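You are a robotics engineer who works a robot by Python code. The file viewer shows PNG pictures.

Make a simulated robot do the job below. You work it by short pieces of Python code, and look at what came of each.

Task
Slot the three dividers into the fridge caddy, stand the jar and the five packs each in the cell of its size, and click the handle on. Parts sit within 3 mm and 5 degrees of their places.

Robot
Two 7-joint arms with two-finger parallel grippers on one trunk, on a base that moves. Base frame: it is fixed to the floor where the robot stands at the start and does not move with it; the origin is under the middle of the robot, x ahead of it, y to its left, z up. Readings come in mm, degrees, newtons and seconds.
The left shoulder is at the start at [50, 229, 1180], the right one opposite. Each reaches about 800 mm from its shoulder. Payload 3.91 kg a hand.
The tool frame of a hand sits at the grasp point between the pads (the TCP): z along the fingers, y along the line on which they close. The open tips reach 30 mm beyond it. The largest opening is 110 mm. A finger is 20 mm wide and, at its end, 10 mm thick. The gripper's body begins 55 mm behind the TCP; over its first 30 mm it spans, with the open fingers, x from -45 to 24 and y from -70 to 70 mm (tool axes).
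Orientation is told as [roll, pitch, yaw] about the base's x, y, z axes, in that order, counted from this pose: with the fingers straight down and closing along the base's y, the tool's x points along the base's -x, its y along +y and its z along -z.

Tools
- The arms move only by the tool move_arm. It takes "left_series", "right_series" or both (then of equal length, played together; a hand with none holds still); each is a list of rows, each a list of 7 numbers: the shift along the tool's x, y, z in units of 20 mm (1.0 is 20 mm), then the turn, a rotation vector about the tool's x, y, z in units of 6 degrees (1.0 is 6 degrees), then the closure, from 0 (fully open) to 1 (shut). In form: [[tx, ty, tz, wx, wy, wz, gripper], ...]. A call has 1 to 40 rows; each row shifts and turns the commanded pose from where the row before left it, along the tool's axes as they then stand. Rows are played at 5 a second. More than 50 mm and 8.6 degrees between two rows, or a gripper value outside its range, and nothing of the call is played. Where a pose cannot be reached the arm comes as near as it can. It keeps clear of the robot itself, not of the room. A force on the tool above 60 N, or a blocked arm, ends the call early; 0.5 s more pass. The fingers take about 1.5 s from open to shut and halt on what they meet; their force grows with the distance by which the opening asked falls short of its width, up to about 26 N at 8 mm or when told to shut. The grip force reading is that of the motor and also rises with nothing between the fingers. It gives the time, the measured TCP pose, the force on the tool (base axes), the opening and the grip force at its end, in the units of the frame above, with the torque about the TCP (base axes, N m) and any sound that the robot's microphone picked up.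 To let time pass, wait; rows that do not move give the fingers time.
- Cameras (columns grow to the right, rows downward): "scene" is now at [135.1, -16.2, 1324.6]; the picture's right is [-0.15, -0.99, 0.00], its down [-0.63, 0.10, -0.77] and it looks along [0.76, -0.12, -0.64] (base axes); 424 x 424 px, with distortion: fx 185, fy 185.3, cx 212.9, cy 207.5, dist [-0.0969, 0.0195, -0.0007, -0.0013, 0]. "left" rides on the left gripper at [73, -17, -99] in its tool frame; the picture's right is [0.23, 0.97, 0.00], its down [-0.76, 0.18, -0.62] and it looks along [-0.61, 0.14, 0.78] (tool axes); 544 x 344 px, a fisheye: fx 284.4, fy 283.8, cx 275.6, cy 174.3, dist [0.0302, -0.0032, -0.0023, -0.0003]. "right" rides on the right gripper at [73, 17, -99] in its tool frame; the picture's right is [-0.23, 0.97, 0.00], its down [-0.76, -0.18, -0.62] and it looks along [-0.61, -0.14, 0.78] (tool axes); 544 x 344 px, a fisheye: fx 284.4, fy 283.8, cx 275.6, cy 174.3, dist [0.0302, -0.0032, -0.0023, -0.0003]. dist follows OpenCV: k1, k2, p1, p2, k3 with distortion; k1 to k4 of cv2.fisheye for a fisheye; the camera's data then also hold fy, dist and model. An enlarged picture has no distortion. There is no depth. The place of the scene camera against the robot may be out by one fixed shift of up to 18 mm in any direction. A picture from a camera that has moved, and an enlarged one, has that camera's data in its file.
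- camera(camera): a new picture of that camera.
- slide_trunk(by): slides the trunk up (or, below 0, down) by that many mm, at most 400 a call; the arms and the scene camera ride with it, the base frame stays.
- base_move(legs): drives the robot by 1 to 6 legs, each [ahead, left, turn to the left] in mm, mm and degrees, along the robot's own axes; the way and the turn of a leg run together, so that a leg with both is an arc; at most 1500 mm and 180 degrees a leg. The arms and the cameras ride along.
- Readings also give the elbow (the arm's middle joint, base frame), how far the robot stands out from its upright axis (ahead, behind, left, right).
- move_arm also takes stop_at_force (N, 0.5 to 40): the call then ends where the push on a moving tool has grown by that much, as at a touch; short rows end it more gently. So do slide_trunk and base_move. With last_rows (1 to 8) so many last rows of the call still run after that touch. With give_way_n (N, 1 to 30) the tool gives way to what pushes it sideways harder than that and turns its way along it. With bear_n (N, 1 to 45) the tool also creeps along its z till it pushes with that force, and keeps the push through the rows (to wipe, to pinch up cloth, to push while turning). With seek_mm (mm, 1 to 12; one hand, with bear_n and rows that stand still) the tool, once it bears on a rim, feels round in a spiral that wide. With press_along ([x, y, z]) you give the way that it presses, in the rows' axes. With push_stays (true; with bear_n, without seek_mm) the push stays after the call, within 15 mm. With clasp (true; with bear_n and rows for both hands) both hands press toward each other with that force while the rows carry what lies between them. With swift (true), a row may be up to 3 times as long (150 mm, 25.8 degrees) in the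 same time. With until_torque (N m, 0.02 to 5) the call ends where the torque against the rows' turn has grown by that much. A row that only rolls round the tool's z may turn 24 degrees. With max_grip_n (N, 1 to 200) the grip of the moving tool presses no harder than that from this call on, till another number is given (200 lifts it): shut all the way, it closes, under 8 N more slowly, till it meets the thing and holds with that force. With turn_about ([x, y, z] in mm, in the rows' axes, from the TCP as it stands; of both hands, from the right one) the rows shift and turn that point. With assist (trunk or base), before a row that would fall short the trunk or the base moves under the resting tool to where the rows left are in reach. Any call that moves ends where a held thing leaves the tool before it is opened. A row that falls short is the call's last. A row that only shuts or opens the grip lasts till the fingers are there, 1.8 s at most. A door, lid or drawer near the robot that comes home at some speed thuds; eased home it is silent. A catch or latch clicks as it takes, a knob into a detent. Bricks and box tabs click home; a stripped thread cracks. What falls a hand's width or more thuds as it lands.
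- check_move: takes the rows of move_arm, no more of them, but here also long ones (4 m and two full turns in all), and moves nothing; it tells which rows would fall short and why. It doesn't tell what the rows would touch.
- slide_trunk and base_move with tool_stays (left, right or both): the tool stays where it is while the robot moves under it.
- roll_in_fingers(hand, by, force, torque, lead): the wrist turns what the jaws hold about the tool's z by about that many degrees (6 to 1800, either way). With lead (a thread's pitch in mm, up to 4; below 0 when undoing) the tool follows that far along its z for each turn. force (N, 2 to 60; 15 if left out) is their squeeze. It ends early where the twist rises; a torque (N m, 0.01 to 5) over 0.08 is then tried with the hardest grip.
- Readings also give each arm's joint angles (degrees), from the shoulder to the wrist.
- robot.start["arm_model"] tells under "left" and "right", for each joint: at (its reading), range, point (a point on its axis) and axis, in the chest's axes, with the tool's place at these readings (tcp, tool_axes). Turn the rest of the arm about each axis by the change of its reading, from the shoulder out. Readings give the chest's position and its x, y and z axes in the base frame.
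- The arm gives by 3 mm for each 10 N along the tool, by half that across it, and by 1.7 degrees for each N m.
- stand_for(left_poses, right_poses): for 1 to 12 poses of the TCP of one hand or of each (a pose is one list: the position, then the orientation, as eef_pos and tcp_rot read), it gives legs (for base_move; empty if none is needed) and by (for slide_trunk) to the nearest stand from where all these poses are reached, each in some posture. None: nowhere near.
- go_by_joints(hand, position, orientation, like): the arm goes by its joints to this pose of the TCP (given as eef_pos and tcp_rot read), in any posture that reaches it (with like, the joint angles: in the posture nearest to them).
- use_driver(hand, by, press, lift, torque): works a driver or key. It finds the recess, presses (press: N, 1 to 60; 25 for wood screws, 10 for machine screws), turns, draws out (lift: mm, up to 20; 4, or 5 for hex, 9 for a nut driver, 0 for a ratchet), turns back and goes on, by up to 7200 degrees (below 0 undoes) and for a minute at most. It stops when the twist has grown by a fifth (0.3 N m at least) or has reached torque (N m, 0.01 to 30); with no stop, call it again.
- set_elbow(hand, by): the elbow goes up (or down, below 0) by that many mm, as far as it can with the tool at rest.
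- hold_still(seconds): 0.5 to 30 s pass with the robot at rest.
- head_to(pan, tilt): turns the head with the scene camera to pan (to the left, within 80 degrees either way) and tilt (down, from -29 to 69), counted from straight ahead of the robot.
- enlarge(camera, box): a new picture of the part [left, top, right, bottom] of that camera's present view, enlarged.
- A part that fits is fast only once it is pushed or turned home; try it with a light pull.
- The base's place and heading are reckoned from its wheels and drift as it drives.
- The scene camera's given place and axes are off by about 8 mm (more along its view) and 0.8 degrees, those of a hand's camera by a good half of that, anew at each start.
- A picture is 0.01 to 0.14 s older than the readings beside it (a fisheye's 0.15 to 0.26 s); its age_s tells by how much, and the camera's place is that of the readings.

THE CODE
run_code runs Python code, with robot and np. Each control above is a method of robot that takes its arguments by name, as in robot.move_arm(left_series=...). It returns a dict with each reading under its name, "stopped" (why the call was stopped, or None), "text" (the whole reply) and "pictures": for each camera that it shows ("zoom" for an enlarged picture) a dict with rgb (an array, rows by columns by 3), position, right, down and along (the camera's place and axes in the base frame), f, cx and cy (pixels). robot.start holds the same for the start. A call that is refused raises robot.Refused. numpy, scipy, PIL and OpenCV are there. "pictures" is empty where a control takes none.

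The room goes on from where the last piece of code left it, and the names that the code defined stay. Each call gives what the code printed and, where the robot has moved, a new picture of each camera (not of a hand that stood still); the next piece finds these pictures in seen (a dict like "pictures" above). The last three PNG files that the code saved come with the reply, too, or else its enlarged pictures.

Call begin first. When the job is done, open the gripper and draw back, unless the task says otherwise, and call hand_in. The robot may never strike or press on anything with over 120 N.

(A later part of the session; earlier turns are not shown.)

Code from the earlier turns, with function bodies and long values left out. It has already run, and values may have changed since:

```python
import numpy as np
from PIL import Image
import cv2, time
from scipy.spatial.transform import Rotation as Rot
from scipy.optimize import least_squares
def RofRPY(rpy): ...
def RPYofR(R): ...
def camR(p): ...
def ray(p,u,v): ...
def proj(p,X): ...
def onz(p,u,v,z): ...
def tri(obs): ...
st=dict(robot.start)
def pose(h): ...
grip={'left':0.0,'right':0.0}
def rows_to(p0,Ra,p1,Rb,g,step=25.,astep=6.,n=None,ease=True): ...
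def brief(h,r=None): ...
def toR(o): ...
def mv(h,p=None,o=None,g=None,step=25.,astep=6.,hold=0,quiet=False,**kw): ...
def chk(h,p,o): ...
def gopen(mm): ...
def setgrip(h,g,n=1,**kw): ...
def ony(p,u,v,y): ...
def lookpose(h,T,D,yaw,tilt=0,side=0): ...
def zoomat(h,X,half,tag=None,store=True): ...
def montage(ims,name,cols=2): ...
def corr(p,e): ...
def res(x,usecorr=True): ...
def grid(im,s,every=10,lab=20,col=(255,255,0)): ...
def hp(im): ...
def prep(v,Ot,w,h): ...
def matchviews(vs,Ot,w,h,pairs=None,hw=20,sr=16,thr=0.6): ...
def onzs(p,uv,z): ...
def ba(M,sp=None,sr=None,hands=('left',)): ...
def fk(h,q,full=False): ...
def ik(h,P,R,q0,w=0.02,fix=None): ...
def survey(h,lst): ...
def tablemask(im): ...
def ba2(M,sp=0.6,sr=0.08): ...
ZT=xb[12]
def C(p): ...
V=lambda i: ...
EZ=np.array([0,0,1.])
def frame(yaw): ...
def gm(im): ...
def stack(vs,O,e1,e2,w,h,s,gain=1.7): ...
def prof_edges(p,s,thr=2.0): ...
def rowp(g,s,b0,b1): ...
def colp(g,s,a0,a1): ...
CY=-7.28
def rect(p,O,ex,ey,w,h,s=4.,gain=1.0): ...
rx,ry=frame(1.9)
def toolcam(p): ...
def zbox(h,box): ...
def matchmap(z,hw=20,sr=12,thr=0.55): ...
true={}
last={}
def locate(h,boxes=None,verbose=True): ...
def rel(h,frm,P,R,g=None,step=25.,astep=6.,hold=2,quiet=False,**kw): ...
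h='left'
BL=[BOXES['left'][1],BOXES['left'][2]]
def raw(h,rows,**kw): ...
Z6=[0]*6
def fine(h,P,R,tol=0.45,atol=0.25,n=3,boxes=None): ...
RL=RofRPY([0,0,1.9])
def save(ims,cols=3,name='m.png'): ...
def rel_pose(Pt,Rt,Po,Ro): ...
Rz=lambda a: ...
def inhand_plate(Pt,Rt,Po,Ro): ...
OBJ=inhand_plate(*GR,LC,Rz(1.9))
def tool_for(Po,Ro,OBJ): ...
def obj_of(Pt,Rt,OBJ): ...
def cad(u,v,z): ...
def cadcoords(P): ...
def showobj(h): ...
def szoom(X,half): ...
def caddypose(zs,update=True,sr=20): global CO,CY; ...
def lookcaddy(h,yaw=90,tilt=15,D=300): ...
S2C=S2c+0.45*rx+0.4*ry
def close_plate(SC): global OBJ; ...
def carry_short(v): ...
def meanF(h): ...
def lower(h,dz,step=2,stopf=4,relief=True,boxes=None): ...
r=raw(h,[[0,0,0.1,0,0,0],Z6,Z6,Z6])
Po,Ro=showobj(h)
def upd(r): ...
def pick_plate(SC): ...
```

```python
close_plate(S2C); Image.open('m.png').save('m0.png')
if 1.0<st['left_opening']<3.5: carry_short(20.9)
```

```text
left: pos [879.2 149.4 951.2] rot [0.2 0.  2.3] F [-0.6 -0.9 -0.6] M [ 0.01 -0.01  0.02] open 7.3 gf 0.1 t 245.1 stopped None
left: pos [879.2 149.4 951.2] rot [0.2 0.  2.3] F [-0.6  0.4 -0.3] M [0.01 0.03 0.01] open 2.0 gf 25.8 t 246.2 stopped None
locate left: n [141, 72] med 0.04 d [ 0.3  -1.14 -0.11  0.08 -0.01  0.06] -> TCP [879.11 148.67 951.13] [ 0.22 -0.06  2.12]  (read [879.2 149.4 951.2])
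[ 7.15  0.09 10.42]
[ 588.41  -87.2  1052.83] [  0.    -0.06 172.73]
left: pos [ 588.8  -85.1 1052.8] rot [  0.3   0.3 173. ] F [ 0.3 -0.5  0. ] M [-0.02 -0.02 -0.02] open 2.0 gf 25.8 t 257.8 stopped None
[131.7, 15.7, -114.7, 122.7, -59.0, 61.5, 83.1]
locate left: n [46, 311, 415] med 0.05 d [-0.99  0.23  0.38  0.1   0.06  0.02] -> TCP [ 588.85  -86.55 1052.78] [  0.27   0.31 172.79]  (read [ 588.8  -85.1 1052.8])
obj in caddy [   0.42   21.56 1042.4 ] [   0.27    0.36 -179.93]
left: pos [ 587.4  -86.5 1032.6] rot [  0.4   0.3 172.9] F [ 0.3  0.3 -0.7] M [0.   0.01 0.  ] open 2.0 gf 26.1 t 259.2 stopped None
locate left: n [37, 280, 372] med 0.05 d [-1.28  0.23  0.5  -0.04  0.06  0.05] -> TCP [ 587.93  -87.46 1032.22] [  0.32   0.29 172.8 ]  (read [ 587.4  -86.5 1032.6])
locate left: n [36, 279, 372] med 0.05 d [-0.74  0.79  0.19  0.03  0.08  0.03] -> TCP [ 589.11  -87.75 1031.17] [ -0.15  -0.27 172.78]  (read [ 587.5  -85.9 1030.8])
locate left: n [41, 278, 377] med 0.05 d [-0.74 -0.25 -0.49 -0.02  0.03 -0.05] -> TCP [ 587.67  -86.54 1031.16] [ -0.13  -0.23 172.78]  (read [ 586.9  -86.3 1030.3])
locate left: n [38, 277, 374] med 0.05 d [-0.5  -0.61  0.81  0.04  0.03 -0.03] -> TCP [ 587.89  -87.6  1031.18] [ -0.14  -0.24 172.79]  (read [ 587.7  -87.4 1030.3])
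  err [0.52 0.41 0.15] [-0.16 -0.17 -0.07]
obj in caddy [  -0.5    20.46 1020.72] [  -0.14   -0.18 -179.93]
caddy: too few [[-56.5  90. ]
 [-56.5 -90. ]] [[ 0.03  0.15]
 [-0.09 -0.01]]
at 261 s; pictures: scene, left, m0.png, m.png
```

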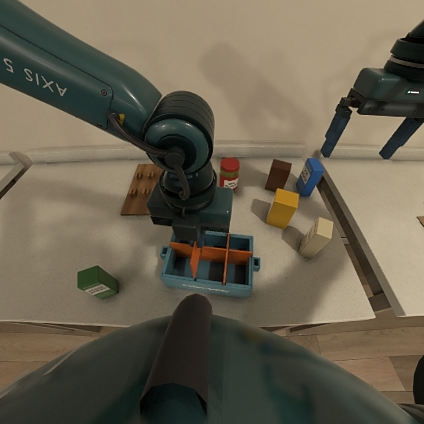

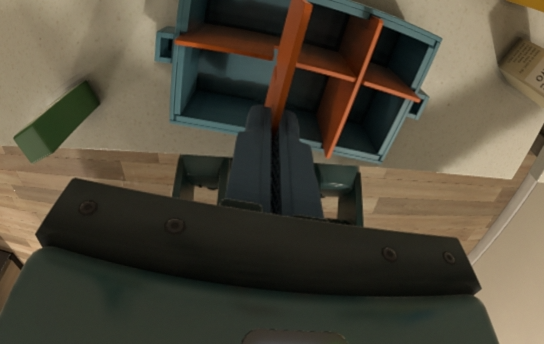

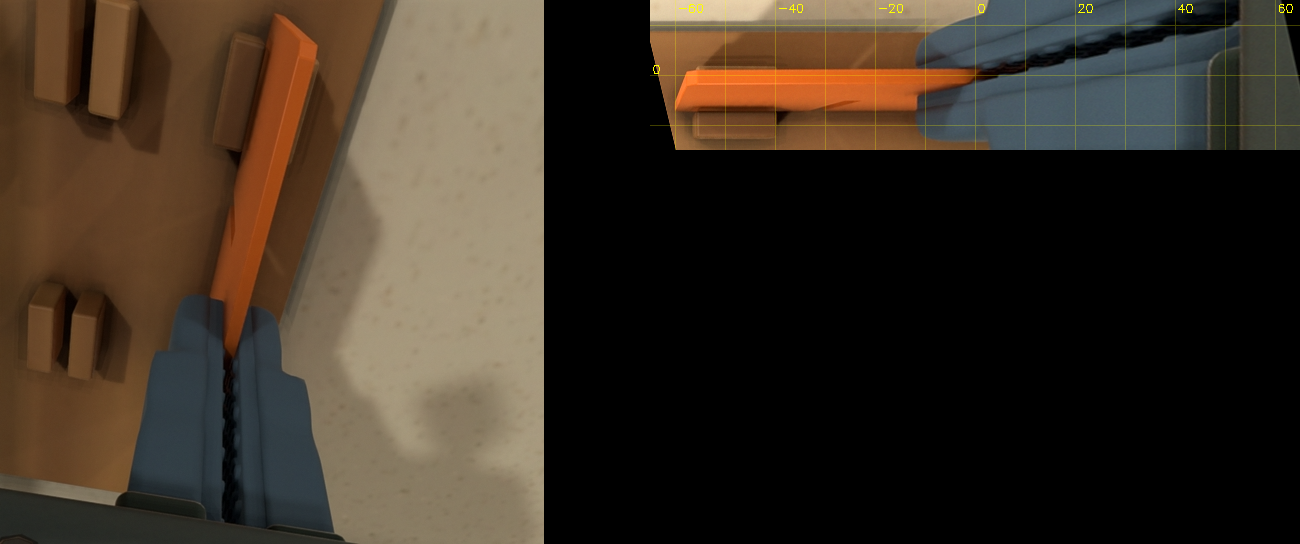

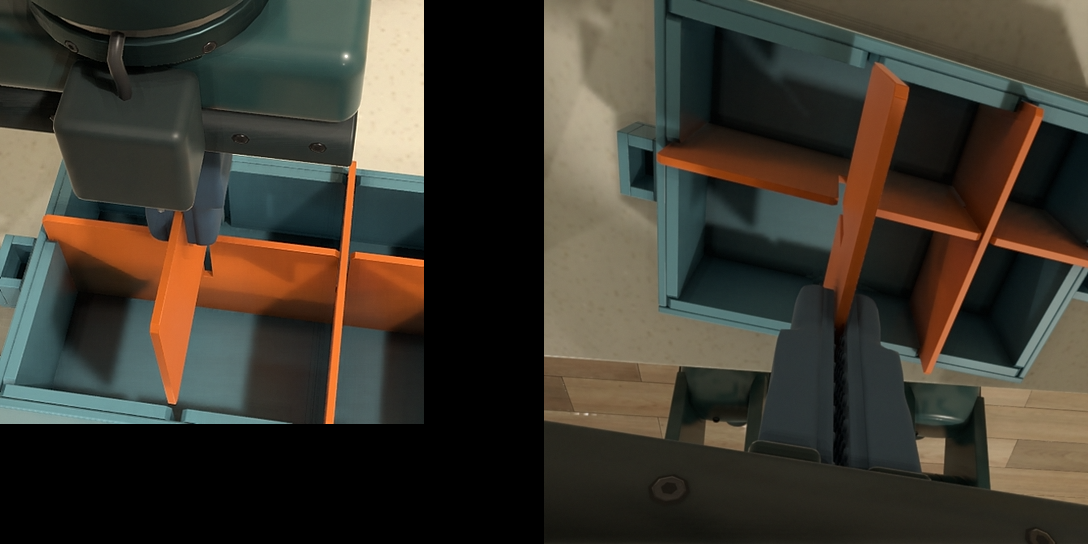

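```python
def lower(h,dz,step=2,stopf=4,tgt=None,boxes=None,gain=0.5):
    P,R=true[h]; F=meanF(h); d=np.zeros(3)
    if np.linalg.norm(F[:2])>1.3: d[:2]=np.clip(F[:2]*0.15,-0.6,0.6)
    elif tgt is not None:
        Po,Ro=obj_of(P,R,OBJ); d[:2]=gain*(cad(*tgt,0)-Po)[:2]
    r=rel(h,true[h],P+d+[0,0,-dz],R,step=step,stop_at_force=stopf,hold=3)
    locate(h,boxes,verbose=False); showobj(h); print('   meanF',meanF(h)); return r
for dz,stp in ((12,2),(14,2),(20,3),(22,3),(9,1)):
    r=lower(h,dz,stp,4,tgt=(0,20.9))
    if r['stopped']: break
save([szoom(cad(0,21,950),40),last[h][0]],2)
```

```text
left: pos [ 587.1  -86.  1019.8] rot [ -0.2  -0.3 172.9] F [ 0.2 -0.1  0.5] M [0.02 0.01 0.04] open 2.0 gf 26.0 t 263.5 stopped None
obj in caddy [  -0.25   21.56 1009.35] [  -0.13   -0.2  -179.94]
   meanF [ 0.08  0.05 -0.25]
left: pos [ 587.6  -86.7 1005.1] rot [ -0.2  -0.3 172.9] F [-0.1  0.5 -0.6] M [-0.02 -0.04 -0.01] open 2.0 gf 25.5 t 265.9 stopped None
obj in caddy [  0.54  20.82 995.55] [  -0.14   -0.2  -179.95]
   meanF [ 0.17 -0.03 -0.22]
left: pos [588.  -85.2 984.5] rot [ -0.2  -0.3 172.9] F [ 0.5  0.  -0.5] M [-0.01  0.    0.  ] open 2.0 gf 26.1 t 268.1 stopped None
obj in caddy [  0.68  20.61 974.63] [  -0.14   -0.21 -179.96]
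   meanF [ 0.21  0.29 -0.4 ]
left: pos [590.2 -87.2 962.9] rot [ -0.2  -0.3 172.9] F [0.1 0.3 0.2] M [0.02 0.   0.03] open 2.0 gf 26.0 t 270.5 stopped None
obj in caddy [  0.62  20.74 952.9 ] [  -0.14   -0.2  -179.93]
   meanF [-0.19 -0.08  0.16]
left: pos [589.3 -87.  956.5] rot [ -0.2  -0.2 172.9] F [0.5 0.6 0.2] M [ 0.02  0.05 -0.02] open 2.0 gf 25.8 t 272.7 stopped stopped in row 8 (left hand): the force on the tool changed by as much as was asked; the commanded pose now lies on the row's line, as far along as the tool got
obj in caddy [  0.34  20.8  946.8 ] [  -0.13   -0.15 -179.95]
   meanF [0.5 0.6 0.2]
at 273 s; pictures: scene, left, m.png
```

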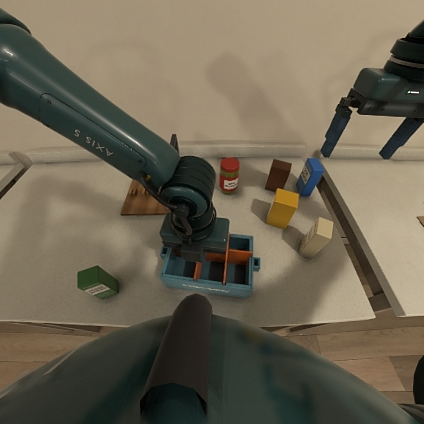

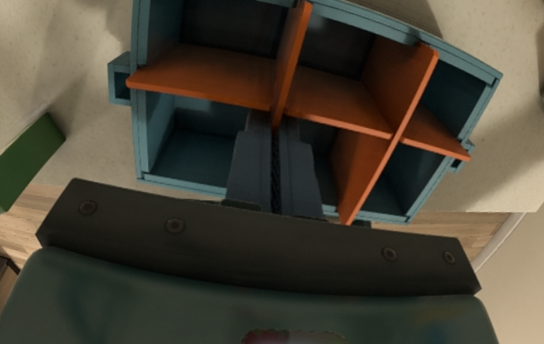

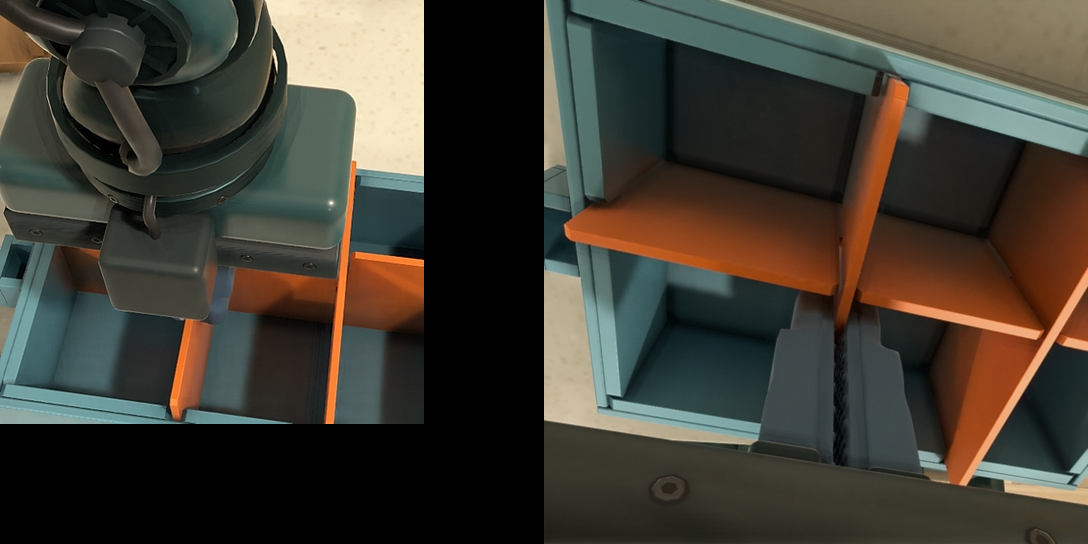

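```python
setgrip(h,gopen(16),3)
P,R=true[h]; rel(h,true[h],P+[0,0,30],R,step=8,hold=0,quiet=True); rel(h,true[h],P+[0,0,120],R,step=20)
grip[h]=0.; z=lookcaddy(h,90,22,300); ex,ey=frame(CY)
im=rect(C(z),cad(0,0,946.6),-ey,-ex,230,136,5,1.6); g=im.astype(float)[...,0]
print('long',prof_edges(colp(g,5,-60,-40),5,8),'|',prof_edges(colp(g,5,50,70),5,8)); print('short',prof_edges(rowp(g,5,-45,-30),5,8),'|',prof_edges(rowp(g,5,30,45),5,8))
save([grid(im,5)])
mv(h,[680,170,1130],[0,0,90],step=30,astep=8,hold=2)
```

```text
left: pos [589.3 -87.  956.5] rot [ -0.2  -0.2 172.9] F [ 0.5  0.8 -0.3] M [-0.02 -0.01  0.01] open 15.9 gf 0.0 t 273.6 stopped None
left: pos [ 588.3  -87.5 1077.6] rot [ -0.2  -0.2 172.9] F [ 0.4 -0.3 -0.7] M [0.   0.   0.03] open 15.9 gf 0.0 t 276.4 stopped None
locate left: n [194, 112, 277] med 0.04 d [-1.3   0.55  0.16  0.01 -0.17 -0.01] -> TCP [ 606.69  -97.05 1098.14] [-0.07 22.17 82.39]  (read [ 606.9  -97.2 1098.8])
caddy shift (u,v,yaw) [-0.06  0.06 -0.01] n 4 res 0.03
  caddy now [ 592.8  -108.77  931.2 ] -7.29 moved from start [-0.13 -0.02  0.  ]
long -52.15- -16.12+ -13.29+ -10.17- 49.07+ 53.54- 54.58+ | -57.38- -56.53+ -52.15- -16.05+ -13.21+ -10.09- 49.11+ 53.56- 54.56+
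short -107.75+ -81.56- -22.80+ -19.81- 35.82+ 38.83- 83.07+ 87.57- 88.45+ 91.30+ | -108.12+ -81.44- -22.75+ -19.54- -15.85- 34.09+ 35.98+ 39.11- 83.10+ 87.58- 88.53+ 91.02-
left: pos [ 679.2  171.8 1130.8] rot [ 0.  -0.1 90.3] F [ 0.5 -0.4 -0.3] M [ 0.02 -0.05  0.02] open 109.8 gf 0.0 t 282.7 stopped None
at 283 s; pictures: scene, left, m.png
```

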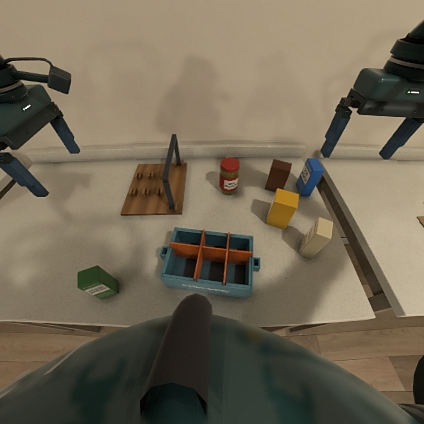

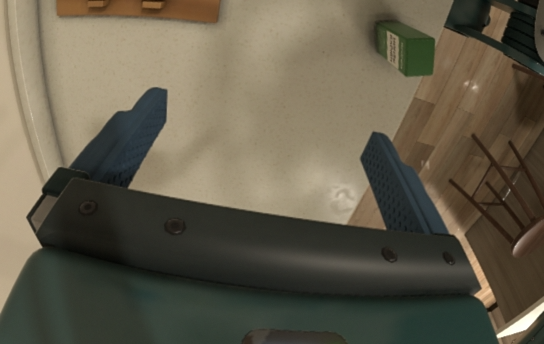

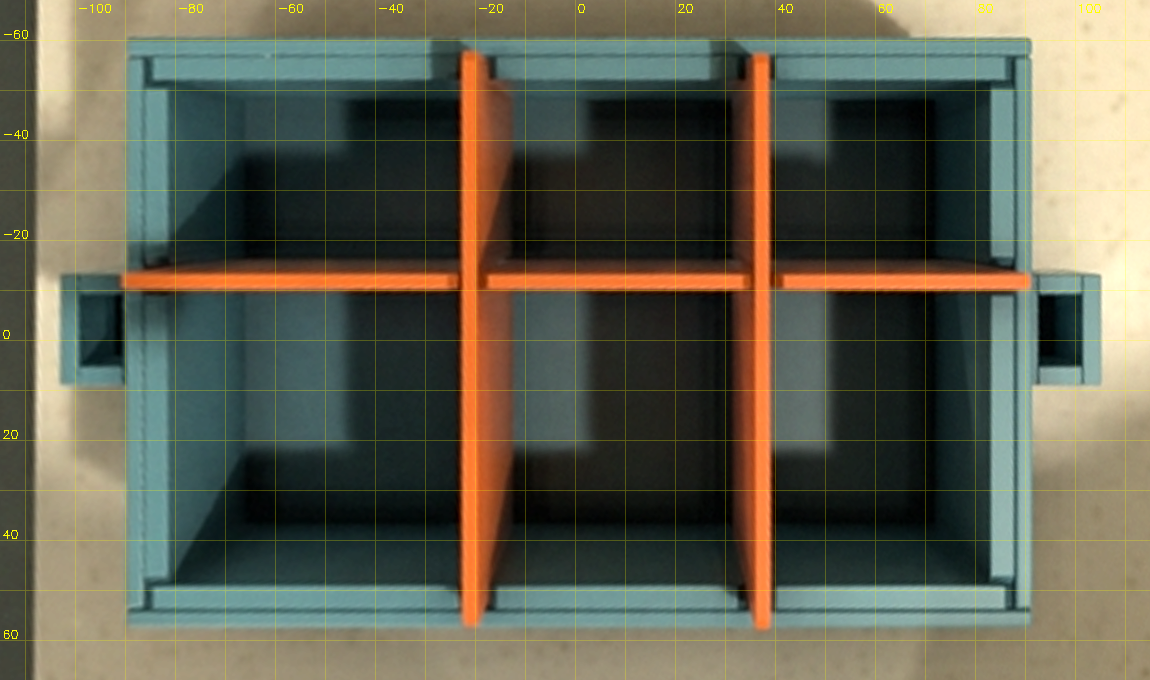

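```python
from scipy.ndimage import map_coordinates, gaussian_filter1d
from scipy.spatial import ConvexHull
def boxpts(x,z0,r=1.5):
    cx,cy,yaw,a,b,top=x; R=Rz(yaw); pts=[]
    for sa in(1,-1):
        for sb in(1,-1):
            for z,sz in((top,1),(z0,-1)):
                c=np.array([sa*(a/2-r),sb*(b/2-r),0]); zc=z-sz*r
                for d in ((1,0,0),(0,1,0),(0,0,1),(.707,.707,0),(.707,0,.707),(0,.707,.707)):
                    pts.append(R@(c+r*np.array([sa*d[0],sb*d[1],sz*d[2]]))+[cx,cy,zc])
    return np.array(pts)
def cylpts(x,z0):
    cx,cy,d,top,d2=x; t=np.linspace(0,2*np.pi,72,endpoint=False); ring=lambda D,z:np.c_[cx+D/2*np.cos(t),cy+D/2*np.sin(t),np.full(72,z)]
    return np.r_[ring(d-3,top),ring(d,top-1.5),ring(d2,top-25),ring(d2,z0+8)]
def sd_hull(uv,pts):
    eq=ConvexHull(uv).equations; return (pts@eq[:,:2].T+eq[:,2]).max(1)
def silfit(ptsf,x0,vs,zmin,rngs=(6,4,2.5,2),prior=None,thr=6):
    x=np.array(x0,float)
    for rg in rngs:
        data=[]
        for v in vs:
            P3=ptsf(x); 
            if ((P3-v['position'])@v['along']).min()<20: continue
            uv=proj(v,P3); hv=ConvexHull(uv).vertices; img=v['rgb'].astype(np.float32); pts=[]; H,W=img.shape[:2]
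            for i,j in zip(hv,np.roll(hv,-1)):
                L=np.linalg.norm(uv[j]-uv[i]); 
                if L<2: continue
                t=(uv[j]-uv[i])/L; n=np.array([t[1],-t[0]])
                for s in (np.arange(3,L-2,5) if L>8 else [L/2]):
                    if P3[i,2]+(P3[j,2]-P3[i,2])*s/L<zmin: continue
                    p=uv[i]+t*s
                    if not(8<p[0]<W-8 and 8<p[1]<H-8): continue
                    o=np.arange(-rg-1,rg+1.01,0.25); Q=p[None,None]+o[:,None,None]*n+np.array([-1.5,0,1.5])[None,:,None]*t
                    pr=np.stack([map_coordinates(img[...,c],[Q[...,1],Q[...,0]],order=1).mean(1) for c in range(3)],1)
                    d=np.linalg.norm(np.gradient(gaussian_filter1d(pr,2,axis=0),axis=0),axis=1)*4; k=np.argmax(d[4:-4])+4
                    if d[k]>thr and 4<k<len(d)-5: pts.append(p+n*o[k])
            if len(pts)>5: data.append((v,np.array(pts)))
        def f(x):
            P3=ptsf(x); r=np.concatenate([sd_hull(proj(v,P3),p) for v,p in data])
            return r if prior is None else np.r_[r,(x-np.array(x0))/np.array(prior)]
        s=least_squares(f,x,loss='cauchy',f_scale=0.6,diff_step=None); x=s.x
    return x,len(s.fun),float(np.median(abs(s.fun)))
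PK={}
init=dict(yellow=([735.2,-303.5,-21.5,50,59,957],[18,19,20,21,22,23,24,25,26]),cream=([641.8,-369.2,-26.5,50,33,967],[18,21,22,26,20]),brown=([872.7,-324.3,-22.5,41,57.5,956.5],[19,20,24,25,23]),
          blue=([861.5,-423.3,0,59,34,973],[19,20,25]),green=([531.5,130.3,22,34,41,958],[14,15,16]))
for k,(x0,ids) in init.items():
    PK[k],n,m=silfit(lambda x:boxpts(x,ZT),x0,[V(i) for i in ids],ZT+12); print(k,PK[k],n,round(m,2))
JX,n,m=silfit(lambda x:cylpts(x,ZT),[865,-166,57,967,58],[V(i) for i in (23,24,31)],ZT+20); print('jar',JX,n,m)
def drawhull(v,P3,im=None,col=(0,255,0)):
    im=(v['rgb'].copy() if im is None else im); uv=proj(v,P3); hv=ConvexHull(uv).vertices
    cv2.polylines(im,[np.round(uv[hv]*8).astype(np.int32)],True,col,1,cv2.LINE_AA,3); return im
ims=[]
for i in (19,22,25,24,16,20):
    v=V(i); im=np.ascontiguousarray(v['rgb'].copy())
    for k in PK:
        if i in init[k][1]: drawhull(v,boxpts(PK[k],ZT),im)
    if i==24: drawhull(v,cylpts(JX,ZT),im)
    ims.append(im)
save(ims,3)
```

```text
yellow [ 735.81 -304.95  -21.48   50.3    58.3   963.65] 477 0.25
cream [ 642.2  -369.62  -27.36   50.29   34.34  968.82] 190 0.25
brown [ 872.79 -324.92  -22.13   41.87   57.72  958.84] 182 0.25
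blue [ 861.77 -423.87   -0.29   57.71   33.87  974.35] 154 0.26
green [531.77 130.75  23.11  34.14  42.26 958.96] 129 0.22
jar [ 863.8  -165.15   56.25  971.53   58.98] 176 0.009309066711011837
at 283 s; pictures: m.png
```

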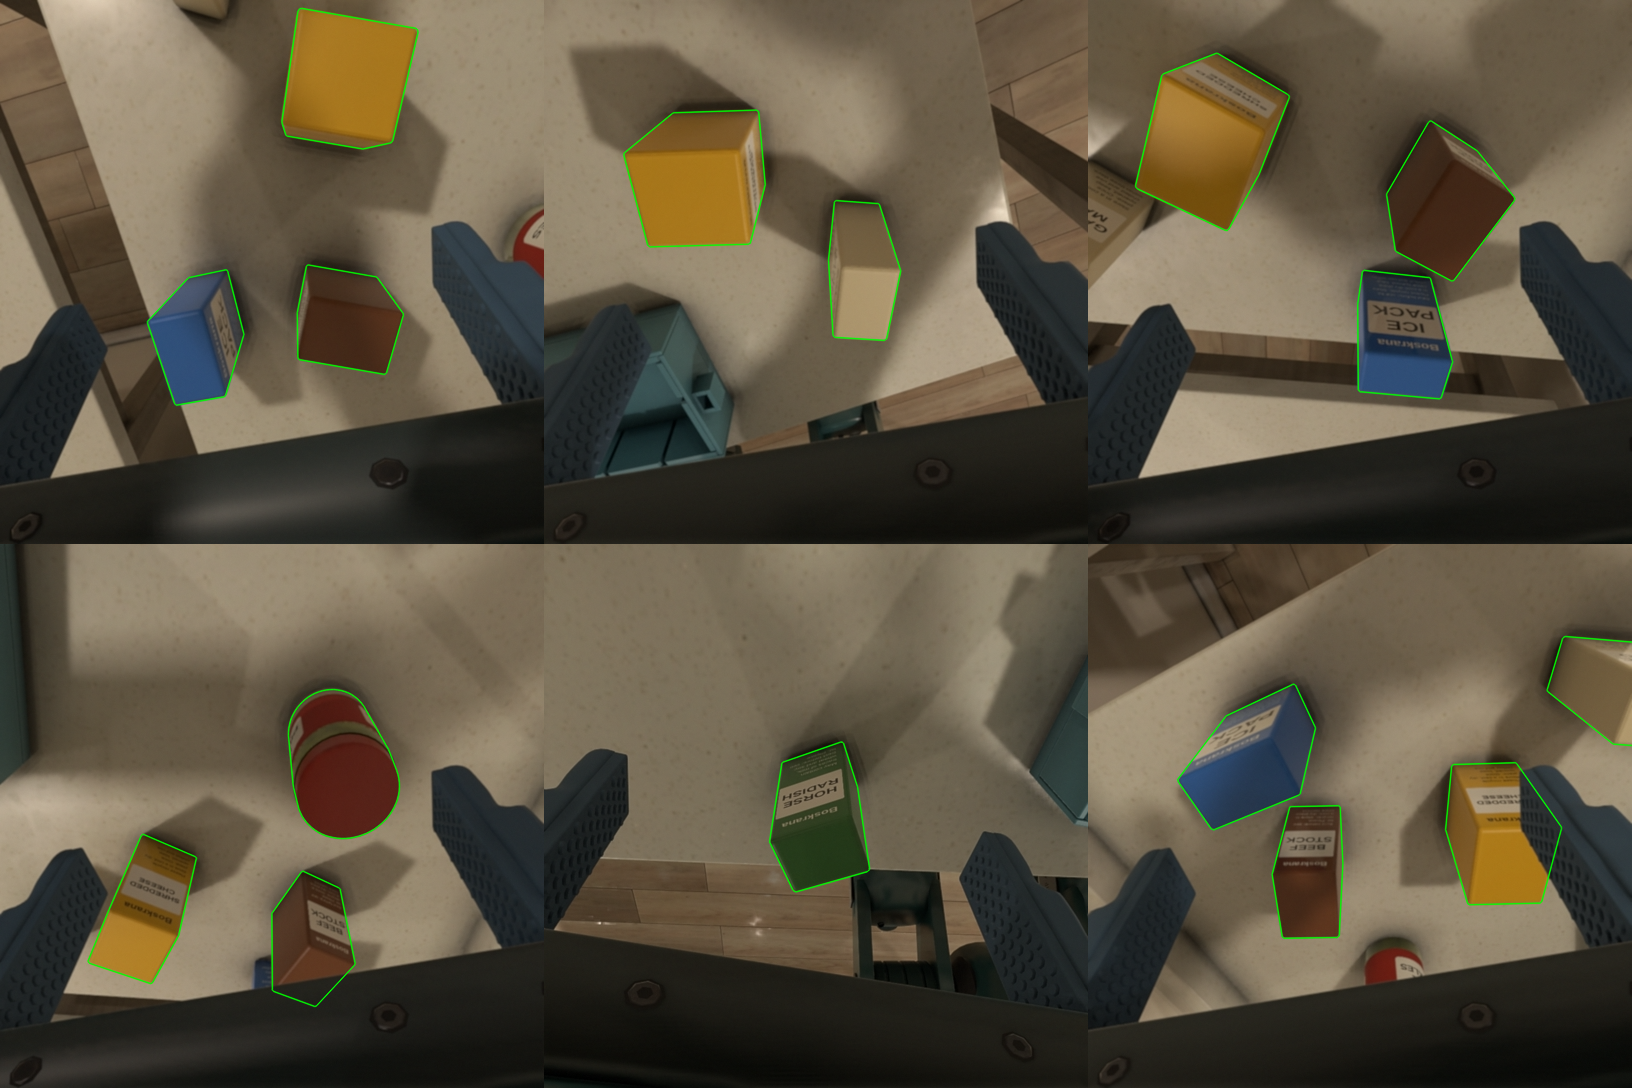

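```python
CELL=dict(jar=(-21.65,54.9),yellow=(-21.65,-8.1),brown=(-21.65,-63.0),blue=(33.4,54.9),cream=(33.4,-8.1),green=(33.4,-63.0))
ZF=876.1
h='right'
for k,yaw in (('jar',-7.3),('yellow',82.7),('brown',82.7),('blue',-7.3),('cream',82.7)):
    print(k,end=' '); chk(h,cad(*CELL[k],990),[0,0,yaw])
grip[h]=gopen(80)
JC=np.array([JX[0],JX[1],JX[3]])
mv(h,JC+[-60,0,110],[0,0,0],step=30,hold=3); locate(h)
v=C(last[h][0]); d=JC-v['position']; d[2]=0; d/=np.linalg.norm(d); e1=np.cross(d,EZ)
JX2,n,m=silfit(lambda x:cylpts(x,ZT),JX,[V(i) for i in (23,24,31)]+[v],ZT+20); print(JX2,n,m)
v2=V(31); d2=JC-v2['position']; d2[2]=0; d2/=np.linalg.norm(d2)
save([drawhull(v,cylpts(JX2,ZT)),szoom(JC-[0,0,50],24)],2)
```

```text
jar every row is in reach
yellow every row is in reach
brown every row is in reach
blue every row is in reach
cream every row is in reach
right: pos [ 802.7 -162.3 1082.9] rot [0.  0.2 0.1] F [ 0.1  0.1 -0.5] M [ 0.01 -0.01  0.  ] open 79.9 gf 0.0 t 285.2 stopped None
locate right: n [356, 214, 114] med 0.05 d [-0.05 -0.06 -0.01 -0.18  0.07 -0.11] -> TCP [ 802.68 -164.02 1083.05] [-0.14  0.16  0.03]  (read [ 802.7 -162.3 1082.9])
[ 863.81 -165.16   56.19  971.63   59.06] 242 0.0565247648889482
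at 285 s; pictures: scene, right, m.png
```

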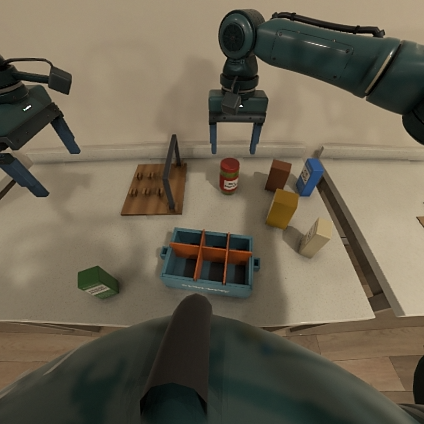

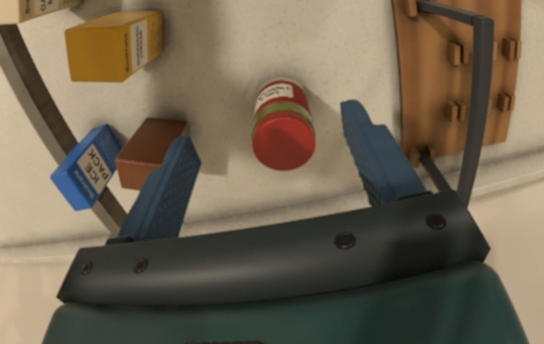

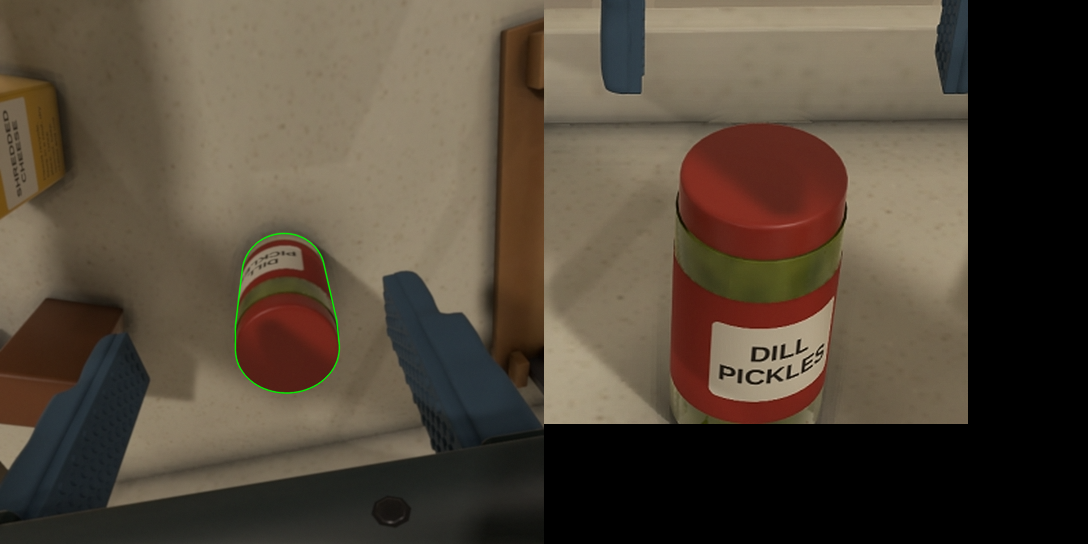

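```python
JC=np.array([JX2[0],JX2[1],JX2[3]])
def approach(h,top,yaw,width,depth,extra=18,safe=1100):
    R=RofRPY([0,0,yaw]); G=np.array(top)+[0,0,30-depth]; grip[h]=gopen(width+extra)
    P,Rc=pose(h)
    if P[2]<safe-25 and np.linalg.norm((P-G)[:2])>80: mv(h,[P[0],P[1],safe],None,quiet=True)
    mv(h,[G[0],G[1],max(top[2]+90,min(safe,pose(h)[0][2]))],R,step=30,astep=8,quiet=True,hold=3); locate(h)
    rel(h,true[h],G+[0,0,depth+8],R,step=12,stop_at_force=4,quiet=True); fine(h,G+[0,0,depth+8],R,tol=1.2,atol=0.6,n=1)
    r=rel(h,true[h],G,true[h][1],step=5,stop_at_force=3)
    if r['stopped']: return False
    fine(h,G,true[h][1],tol=0.9,atol=1,n=1); return True
def grasp(h,top,Ro,force,box=True):
    global OBJ
    setgrip(h,1.0,6,max_grip_n=force)
    P,R=locate(h); t,Rr=rel_pose(P,R,np.array(top),Ro); print('offset in hand',t); t[1]=0
    # the pads square the thing up: keep only its turn about the closing line
    k=int(np.argmax(abs(Rr[1]))); sg=np.sign(Rr[1,k]); a=Rr[:,k]*sg; ax=np.cross(a,[0,1,0]); Rr=Rot.from_rotvec(ax).as_matrix()@Rr
    OBJ=(t,Rr)
if approach(h,JC,-7.3,58,34): 
    grasp(h,JC,Rz(CY),20)
save([last[h][0],szoom(JC-[0,0,50],30)],2)
```

```text
locate right: n [239, 238, 33] med 0.05 d [-1.08  0.52  1.25  0.06  0.1  -0.01] -> TCP [ 864.14 -166.65 1082.56] [ 0.11  0.29 -7.32]  (read [ 864.9 -164.9 1082.6])
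locate right: n [177, 199, 79] med 0.04 d [-0.09  0.98 -0.03 -0.02  0.02  0.03] -> TCP [ 864.01 -166.25 1010.17] [-0.14 -0.19 -7.34]  (read [ 865.  -165.6 1009.8])
locate right: n [175, 197, 77] med 0.05 d [-0.33 -0.14  0.45 -0.05  0.09  0.03] -> TCP [ 863.81 -165.14 1009.17] [-0.14 -0.21 -7.3 ]  (read [ 864.2 -165.1 1009.1])
  err [ 0.   -0.02  0.45] [ 0.17  0.19 -0.  ]
right: pos [ 864.2 -165.5  967.1] rot [-0.1 -0.2 -7.3] F [ 0.   0.2 -0.7] M [-0.04 -0.03  0.  ] open 76.0 gf 0.1 t 293.0 stopped None
locate right: n [124, 187, 72] med 0.04 d [ 0.28  0.21 -0.87 -0.03  0.08 -0.02] -> TCP [ 863.8  -166.03  966.76] [-0.16 -0.21 -7.31]  (read [ 864.2 -165.5  967.1])
locate right: n [122, 199, 72] med 0.04 d [ 0.39 -0.47 -0.13 -0.01 -0.01 -0.01] -> TCP [ 863.91 -166.05  967.29] [-0.16 -0.21 -7.34]  (read [ 863.8 -165.   966.8])
  err [-0.09  0.89  0.34] [0.02 0.   0.04]
right: pos [ 863.9 -165.   966.9] rot [-0.1 -0.2 -7.3] F [-0.5  0.2  0.3] M [-0.01  0.01  0.02] open 58.4 gf 18.1 t 295.9 stopped None
locate right: n [131, 193, 74] med 0.04 d [ 0.42  0.35  0.6   0.01  0.   -0.01] -> TCP [ 863.93 -165.18  968.11] [-0.14 -0.2  -7.33]  (read [ 863.9 -165.   966.9])
offset in hand [ 0.11  0.   -3.52]
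at 296 s; pictures: scene, right, m.png
```

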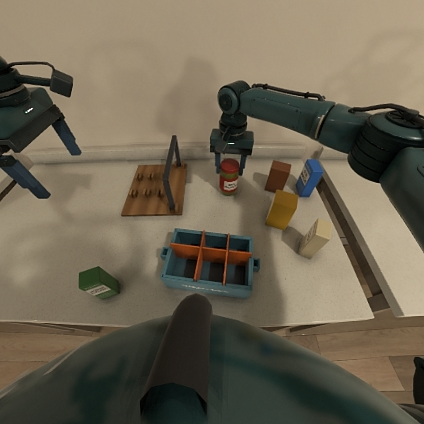

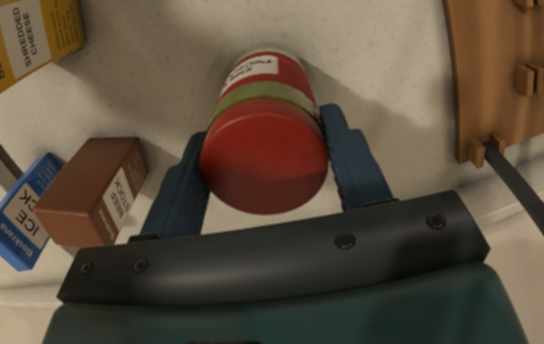

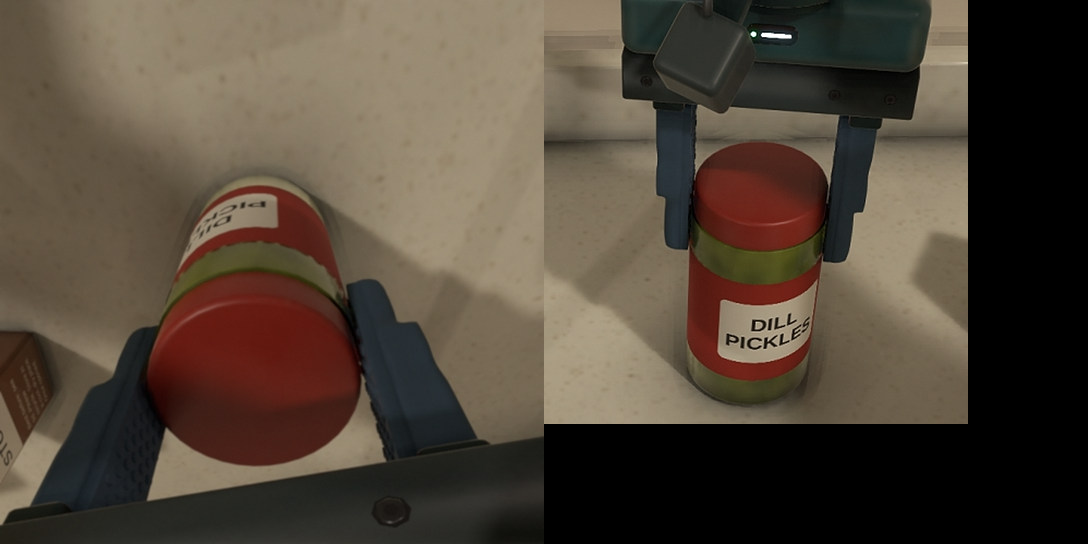

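```python
def heldpts(k,h):
    Po,Ro=obj_of(*true[h],OBJ)
    if k=='jar': L=cylpts([0,0,JX2[2],0,JX2[4]],ZT-JX2[3])
    else: x=PK[k]; L=boxpts([0,0,0,x[3],x[4],0],ZT-x[5])
    return Po+L@Ro.T
def height(k): return (JX2[3] if k=='jar' else PK[k][5])-ZT
def carry(h,k,objyaw,clear=1000,off=(0,0),hover=956):
    H=height(k); P,R=true[h]; Po,Ro=obj_of(P,R,OBJ)
    rel(h,true[h],P+[0,0,12],R,step=4,hold=3); print('weight',meanF(h))
    rel(h,true[h],P+[0,0,clear+H-Po[2]],R,step=15,hold=0,quiet=True)
    u,v=np.array(CELL[k])+off
    Pt,Rt=tool_for(cad(u,v,clear+H),Rz(CY+objyaw),OBJ)
    r=rel(h,true[h],Pt,Rt,step=18,astep=5,hold=3); locate(h); showobj(h); print(st[h+'_joint angles'])
    Pt,Rt=tool_for(cad(u,v,hover+H),Rz(CY+objyaw),OBJ)
    rel(h,true[h],Pt,Rt,step=8,stop_at_force=3,quiet=True)
    fine(h,Pt,Rt,tol=0.8,atol=0.5,n=2); showobj(h)
    v_=C(last[h][0]); save([drawhull(v_,heldpts(k,h),np.ascontiguousarray(v_['rgb'].copy())),szoom(cad(u,v,965),45)],2)
carry(h,'jar',0,clear=985,hover=952)
```

```text
right: pos [ 863.3 -165.1  980.4] rot [-0.1 -0.2 -7.3] F [ 0.   0.1 -3. ] M [0.02 0.01 0.01] open 58.4 gf 17.3 t 297.2 stopped None
weight [-0.09 -0.01 -2.77]
right: pos [ 578.7  -51.  1092.6] rot [-0.1 -0.2 -7.3] F [-0.9 -0.5 -2.8] M [-0.01  0.    0.05] open 58.4 gf 18.2 t 303.5 stopped None
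locate right: n [151, 281, 463] med 0.06 d [-0.54  0.25  1.14 -0.05 -0.11 -0.01] -> TCP [ 578.24  -51.77 1092.6 ] [-0.14 -0.24 -7.32]  (read [ 578.7  -51.  1092.6])
obj in caddy [ -21.8    54.7  1096.12] [-0.14 -0.04 -0.04]
[105.7, 4.8, -84.4, 108.9, 106.9, -91.5, 112.2]
locate right: n [136, 254, 453] med 0.06 d [ 0.04  0.9  -1.99 -0.   -0.03  0.01] -> TCP [ 579.48  -51.86 1061.91] [-0.16 -0.27 -7.32]  (read [ 579.6  -50.4 1062.1])
locate right: n [138, 248, 445] med 0.06 d [ 0.29 -0.52  0.41 -0.09 -0.02 -0.07] -> TCP [ 578.53  -51.37 1061.04] [-0.14 -0.28 -7.34]  (read [ 578.9  -50.9 1059.7])
  err [-0.12 -0.21 -0.58] [0.15 0.06 0.05]
obj in caddy [ -21.56   55.14 1064.55] [-0.14 -0.08 -0.05]
at 306 s; pictures: scene, right, m.png
```

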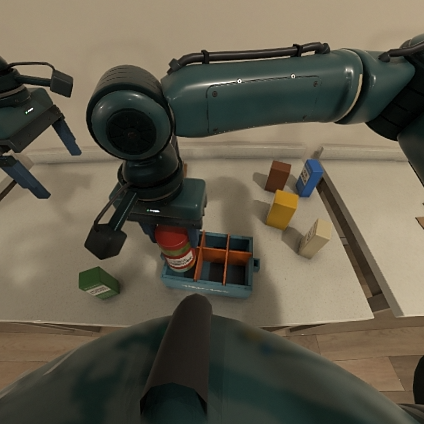

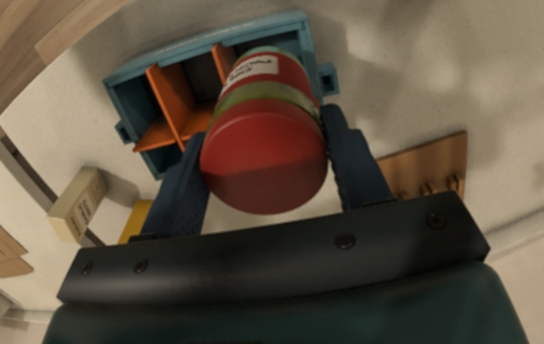

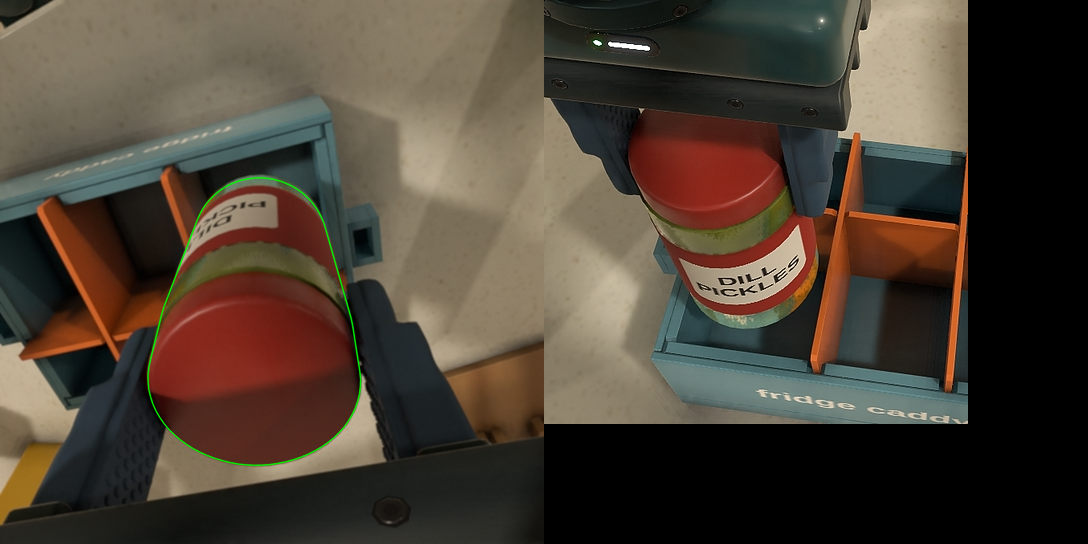

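```python
def insert(h,k,off=(0,0),stop_above=None):
    tgt=np.array(CELL[k])+off; H=height(k)
    bot=lambda: obj_of(*true[h],OBJ)[0][2]-H
    for zb,stp in ((925,3),(883,5)):
        if stop_above is not None: zb=max(zb,ZF+stop_above)
        r=lower(h,bot()-zb,stp,3,tgt=tgt)
        if r['stopped']: print('STOPPED at bottom z',bot()); return False
    if stop_above is None:
        r=lower(h,bot()-(ZF-3),1,3,tgt=tgt); print('bottom z',bot())
        return bot()<ZF+1.8
    return True
def release(h,width,extra=10,up=75):
    setgrip(h,gopen(width+extra),4)
    P,R=locate(h,verbose=False); rel(h,true[h],P+[0,0,40],R,step=6,hold=0,quiet=True,stop_at_force=5); rel(h,true[h],P+[0,0,up+30],R,step=20)
ok=insert(h,'jar'); print(ok)
if ok: release(h,58.4)
locate(h); save([last[h][0],szoom(cad(0,0,950),60)],2)
```

```text
right: pos [ 577.4  -50.5 1032.9] rot [-0.1 -0.2 -7.3] F [ 0.   1.  -2.4] M [-0.05  0.02 -0.02] open 58.4 gf 17.9 t 308.9 stopped None
obj in caddy [ -22.12   55.23 1036.14] [-0.14 -0.02 -0.04]
   meanF [ 0.04  0.39 -3.06]
right: pos [578.5 -50.1 990.4] rot [-0.1 -0.2 -7.3] F [-0.5 -0.2 -3. ] M [ 0.04 -0.01  0.01] open 58.4 gf 18.2 t 311.5 stopped None
obj in caddy [-22.02  55.42 994.16] [-0.14 -0.07 -0.04]
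   meanF [-0.25  0.37 -3.25]
right: pos [578.2 -51.4 984.6] rot [-0.1 -0.2 -7.3] F [-0.6 -0.1 -2.5] M [0.   0.   0.01] open 58.4 gf 18.0 t 314.3 stopped stopped in row 12 (right hand): the force on the tool changed by as much as was asked; the commanded pose now lies on the row's line, as far along as the tool got
obj in caddy [-21.33  55.39 987.68] [-0.16 -0.03 -0.03]
   meanF [ 0.48 -1.47  2.97]
bottom z 875.7010492438906
True
right: pos [578.3 -51.4 984.6] rot [-0.1 -0.2 -7.3] F [-0.1 -0.7  0. ] M [-0.04 -0.01 -0.02] open 68.3 gf 0.2 t 315.5 stopped None
right: pos [ 578.3  -50.3 1088.8] rot [-0.1 -0.2 -7.3] F [ 0.5 -0.2  0.1] M [-0.01 -0.01  0.02] open 68.3 gf 0.0 t 318.8 stopped None
locate right: n [162, 276, 452] med 0.06 d [-0.21 -1.36 -0.83  0.09  0.01  0.  ] -> TCP [ 578.9   -51.73 1088.84] [-0.1  -0.25 -7.33]  (read [ 578.3  -50.3 1088.8])
at 319 s; pictures: scene, right, m.png
```

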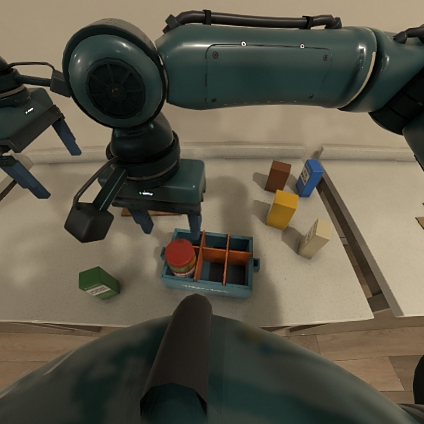

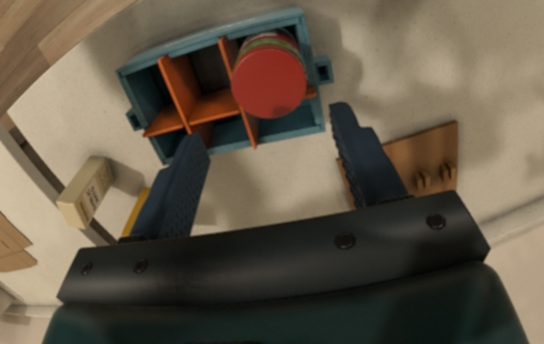

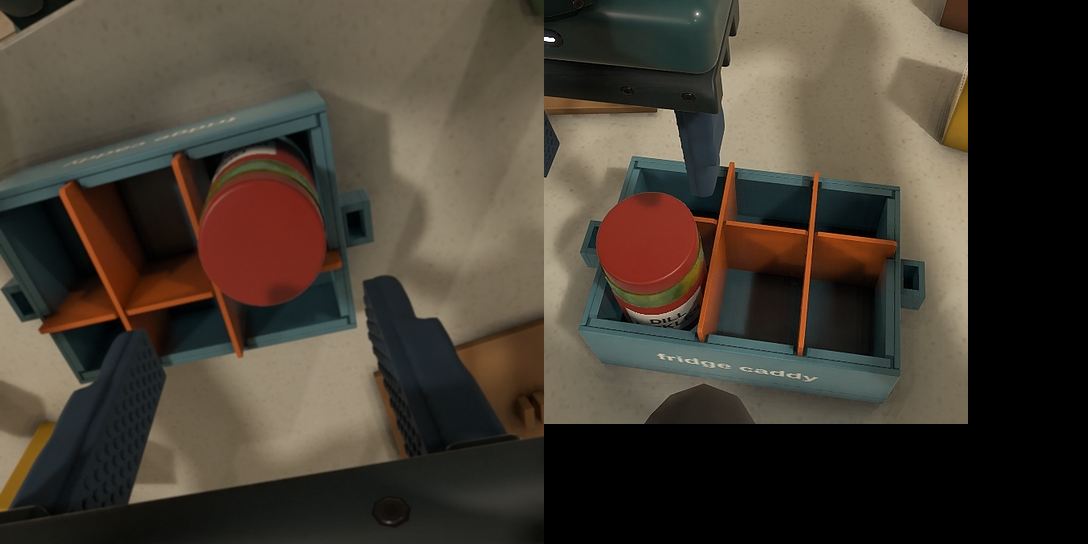

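```python
def topof(k): x=PK[k]; return np.array([x[0],x[1],x[5]])
k='yellow'
if approach(h,topof(k),PK[k][2],PK[k][4],25):
    grasp(h,topof(k),Rz(PK[k][2]),16)
    if abs(st[h+'_opening']-PK[k][4])<3.5: carry(h,k,90,off=(-0.8,0))
```

```text
locate right: n [280, 175, 300] med 0.05 d [ 0.32  0.78  0.55  0.03  0.21 -0.  ] -> TCP [ 737.28 -305.51 1088.07] [  0.13   0.21 -21.52]  (read [ 737.4 -305.4 1087.5])
locate right: n [148, 150, 346] med 0.04 d [ 0.9   0.03 -0.6  -0.15  0.03  0.05] -> TCP [ 734.45 -304.58 1003.33] [  0.04   0.07 -21.5 ]  (read [ 733.8 -304.1 1004. ])
locate right: n [147, 147, 340] med 0.04 d [ 0.31  1.19  0.62  0.01  0.15 -0.09] -> TCP [ 735.56 -304.7  1002.35] [  0.05   0.07 -21.5 ]  (read [ 735.7 -304.6 1001.3])
  err [ 0.25 -0.24 -0.7 ] [-0.07 -0.05  0.02]
right: pos [ 736.5 -305.5  966.7] rot [ -0.2  -0.4 -21.5] F [ 0.9  0.6 -0.1] M [ 0.01  0.   -0.02] open 76.3 gf 0.0 t 328.2 stopped None
locate right: n [76, 112, 274] med 0.04 d [-0.61  1.24 -0.57 -0.01  0.04  0.01] -> TCP [ 736.35 -305.86  968.15] [ -0.18  -0.27 -21.51]  (read [ 736.5 -305.5  966.7])
locate right: n [79, 113, 266] med 0.04 d [ 0.11  0.9   0.46 -0.01 -0.01 -0.07] -> TCP [ 736.55 -304.94  968.01] [ -0.19  -0.29 -21.54]  (read [ 736.4 -306.   968.1])
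  err [-0.74 -0.01  0.64] [0.35 0.24 0.04]
right: pos [ 737.5 -304.5  968.3] rot [ -0.1  -0.4 -21.5] F [-1.1  0.6  0.3] M [-0.01 -0.04  0.  ] open 58.3 gf 14.9 t 331.1 stopped None
locate right: n [93, 124, 294] med 0.04 d [-0.25  0.72  0.27  0.    0.06  0.  ] -> TCP [ 735.81 -304.9   968.01] [ -0.18  -0.28 -21.54]  (read [ 737.5 -304.5  968.3])
offset in hand [ 0.01 -0.03  4.36]
right: pos [ 737.2 -305.7  979.9] rot [ -0.1  -0.4 -21.5] F [ 0.6 -0.1 -1. ] M [-0.01 -0.03  0.01] open 58.3 gf 14.7 t 332.4 stopped None
weight [ 0.23  0.01 -1.16]
right: pos [ 569.7 -113.4 1108.8] rot [-0.2 -0.4 82.6] F [-0.6  0.4 -1.5] M [0. 0. 0.] open 58.3 gf 15.1 t 339.6 stopped None
locate right: n [95, 397, 18] med 0.06 d [ 1.35  0.65  0.47 -0.01  0.03  0.01] -> TCP [ 570.2  -114.94 1109.41] [-0.21 -0.36 82.77]  (read [ 569.7 -113.4 1108.8])
obj in caddy [ -21.62   -8.96 1105.05] [-0.21 -0.08 90.05]
[101.3, 15.5, -76.4, 119.5, 107.5, -98.5, 23.7]
locate right: n [58, 371, 21] med 0.05 d [ 1.13 -0.36 -0.08 -0.11 -0.03 -0.01] -> TCP [ 569.55 -113.4  1064.36] [-0.18 -0.35 82.68]  (read [ 569.6 -113.3 1063.9])
  err [-0.05 -0.57 -0.  ] [-0.04  0.19  0.04]
obj in caddy [ -22.46   -7.52 1060.01] [-0.18 -0.07 89.96]
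at 342 s; pictures: scene, right, m.png
```

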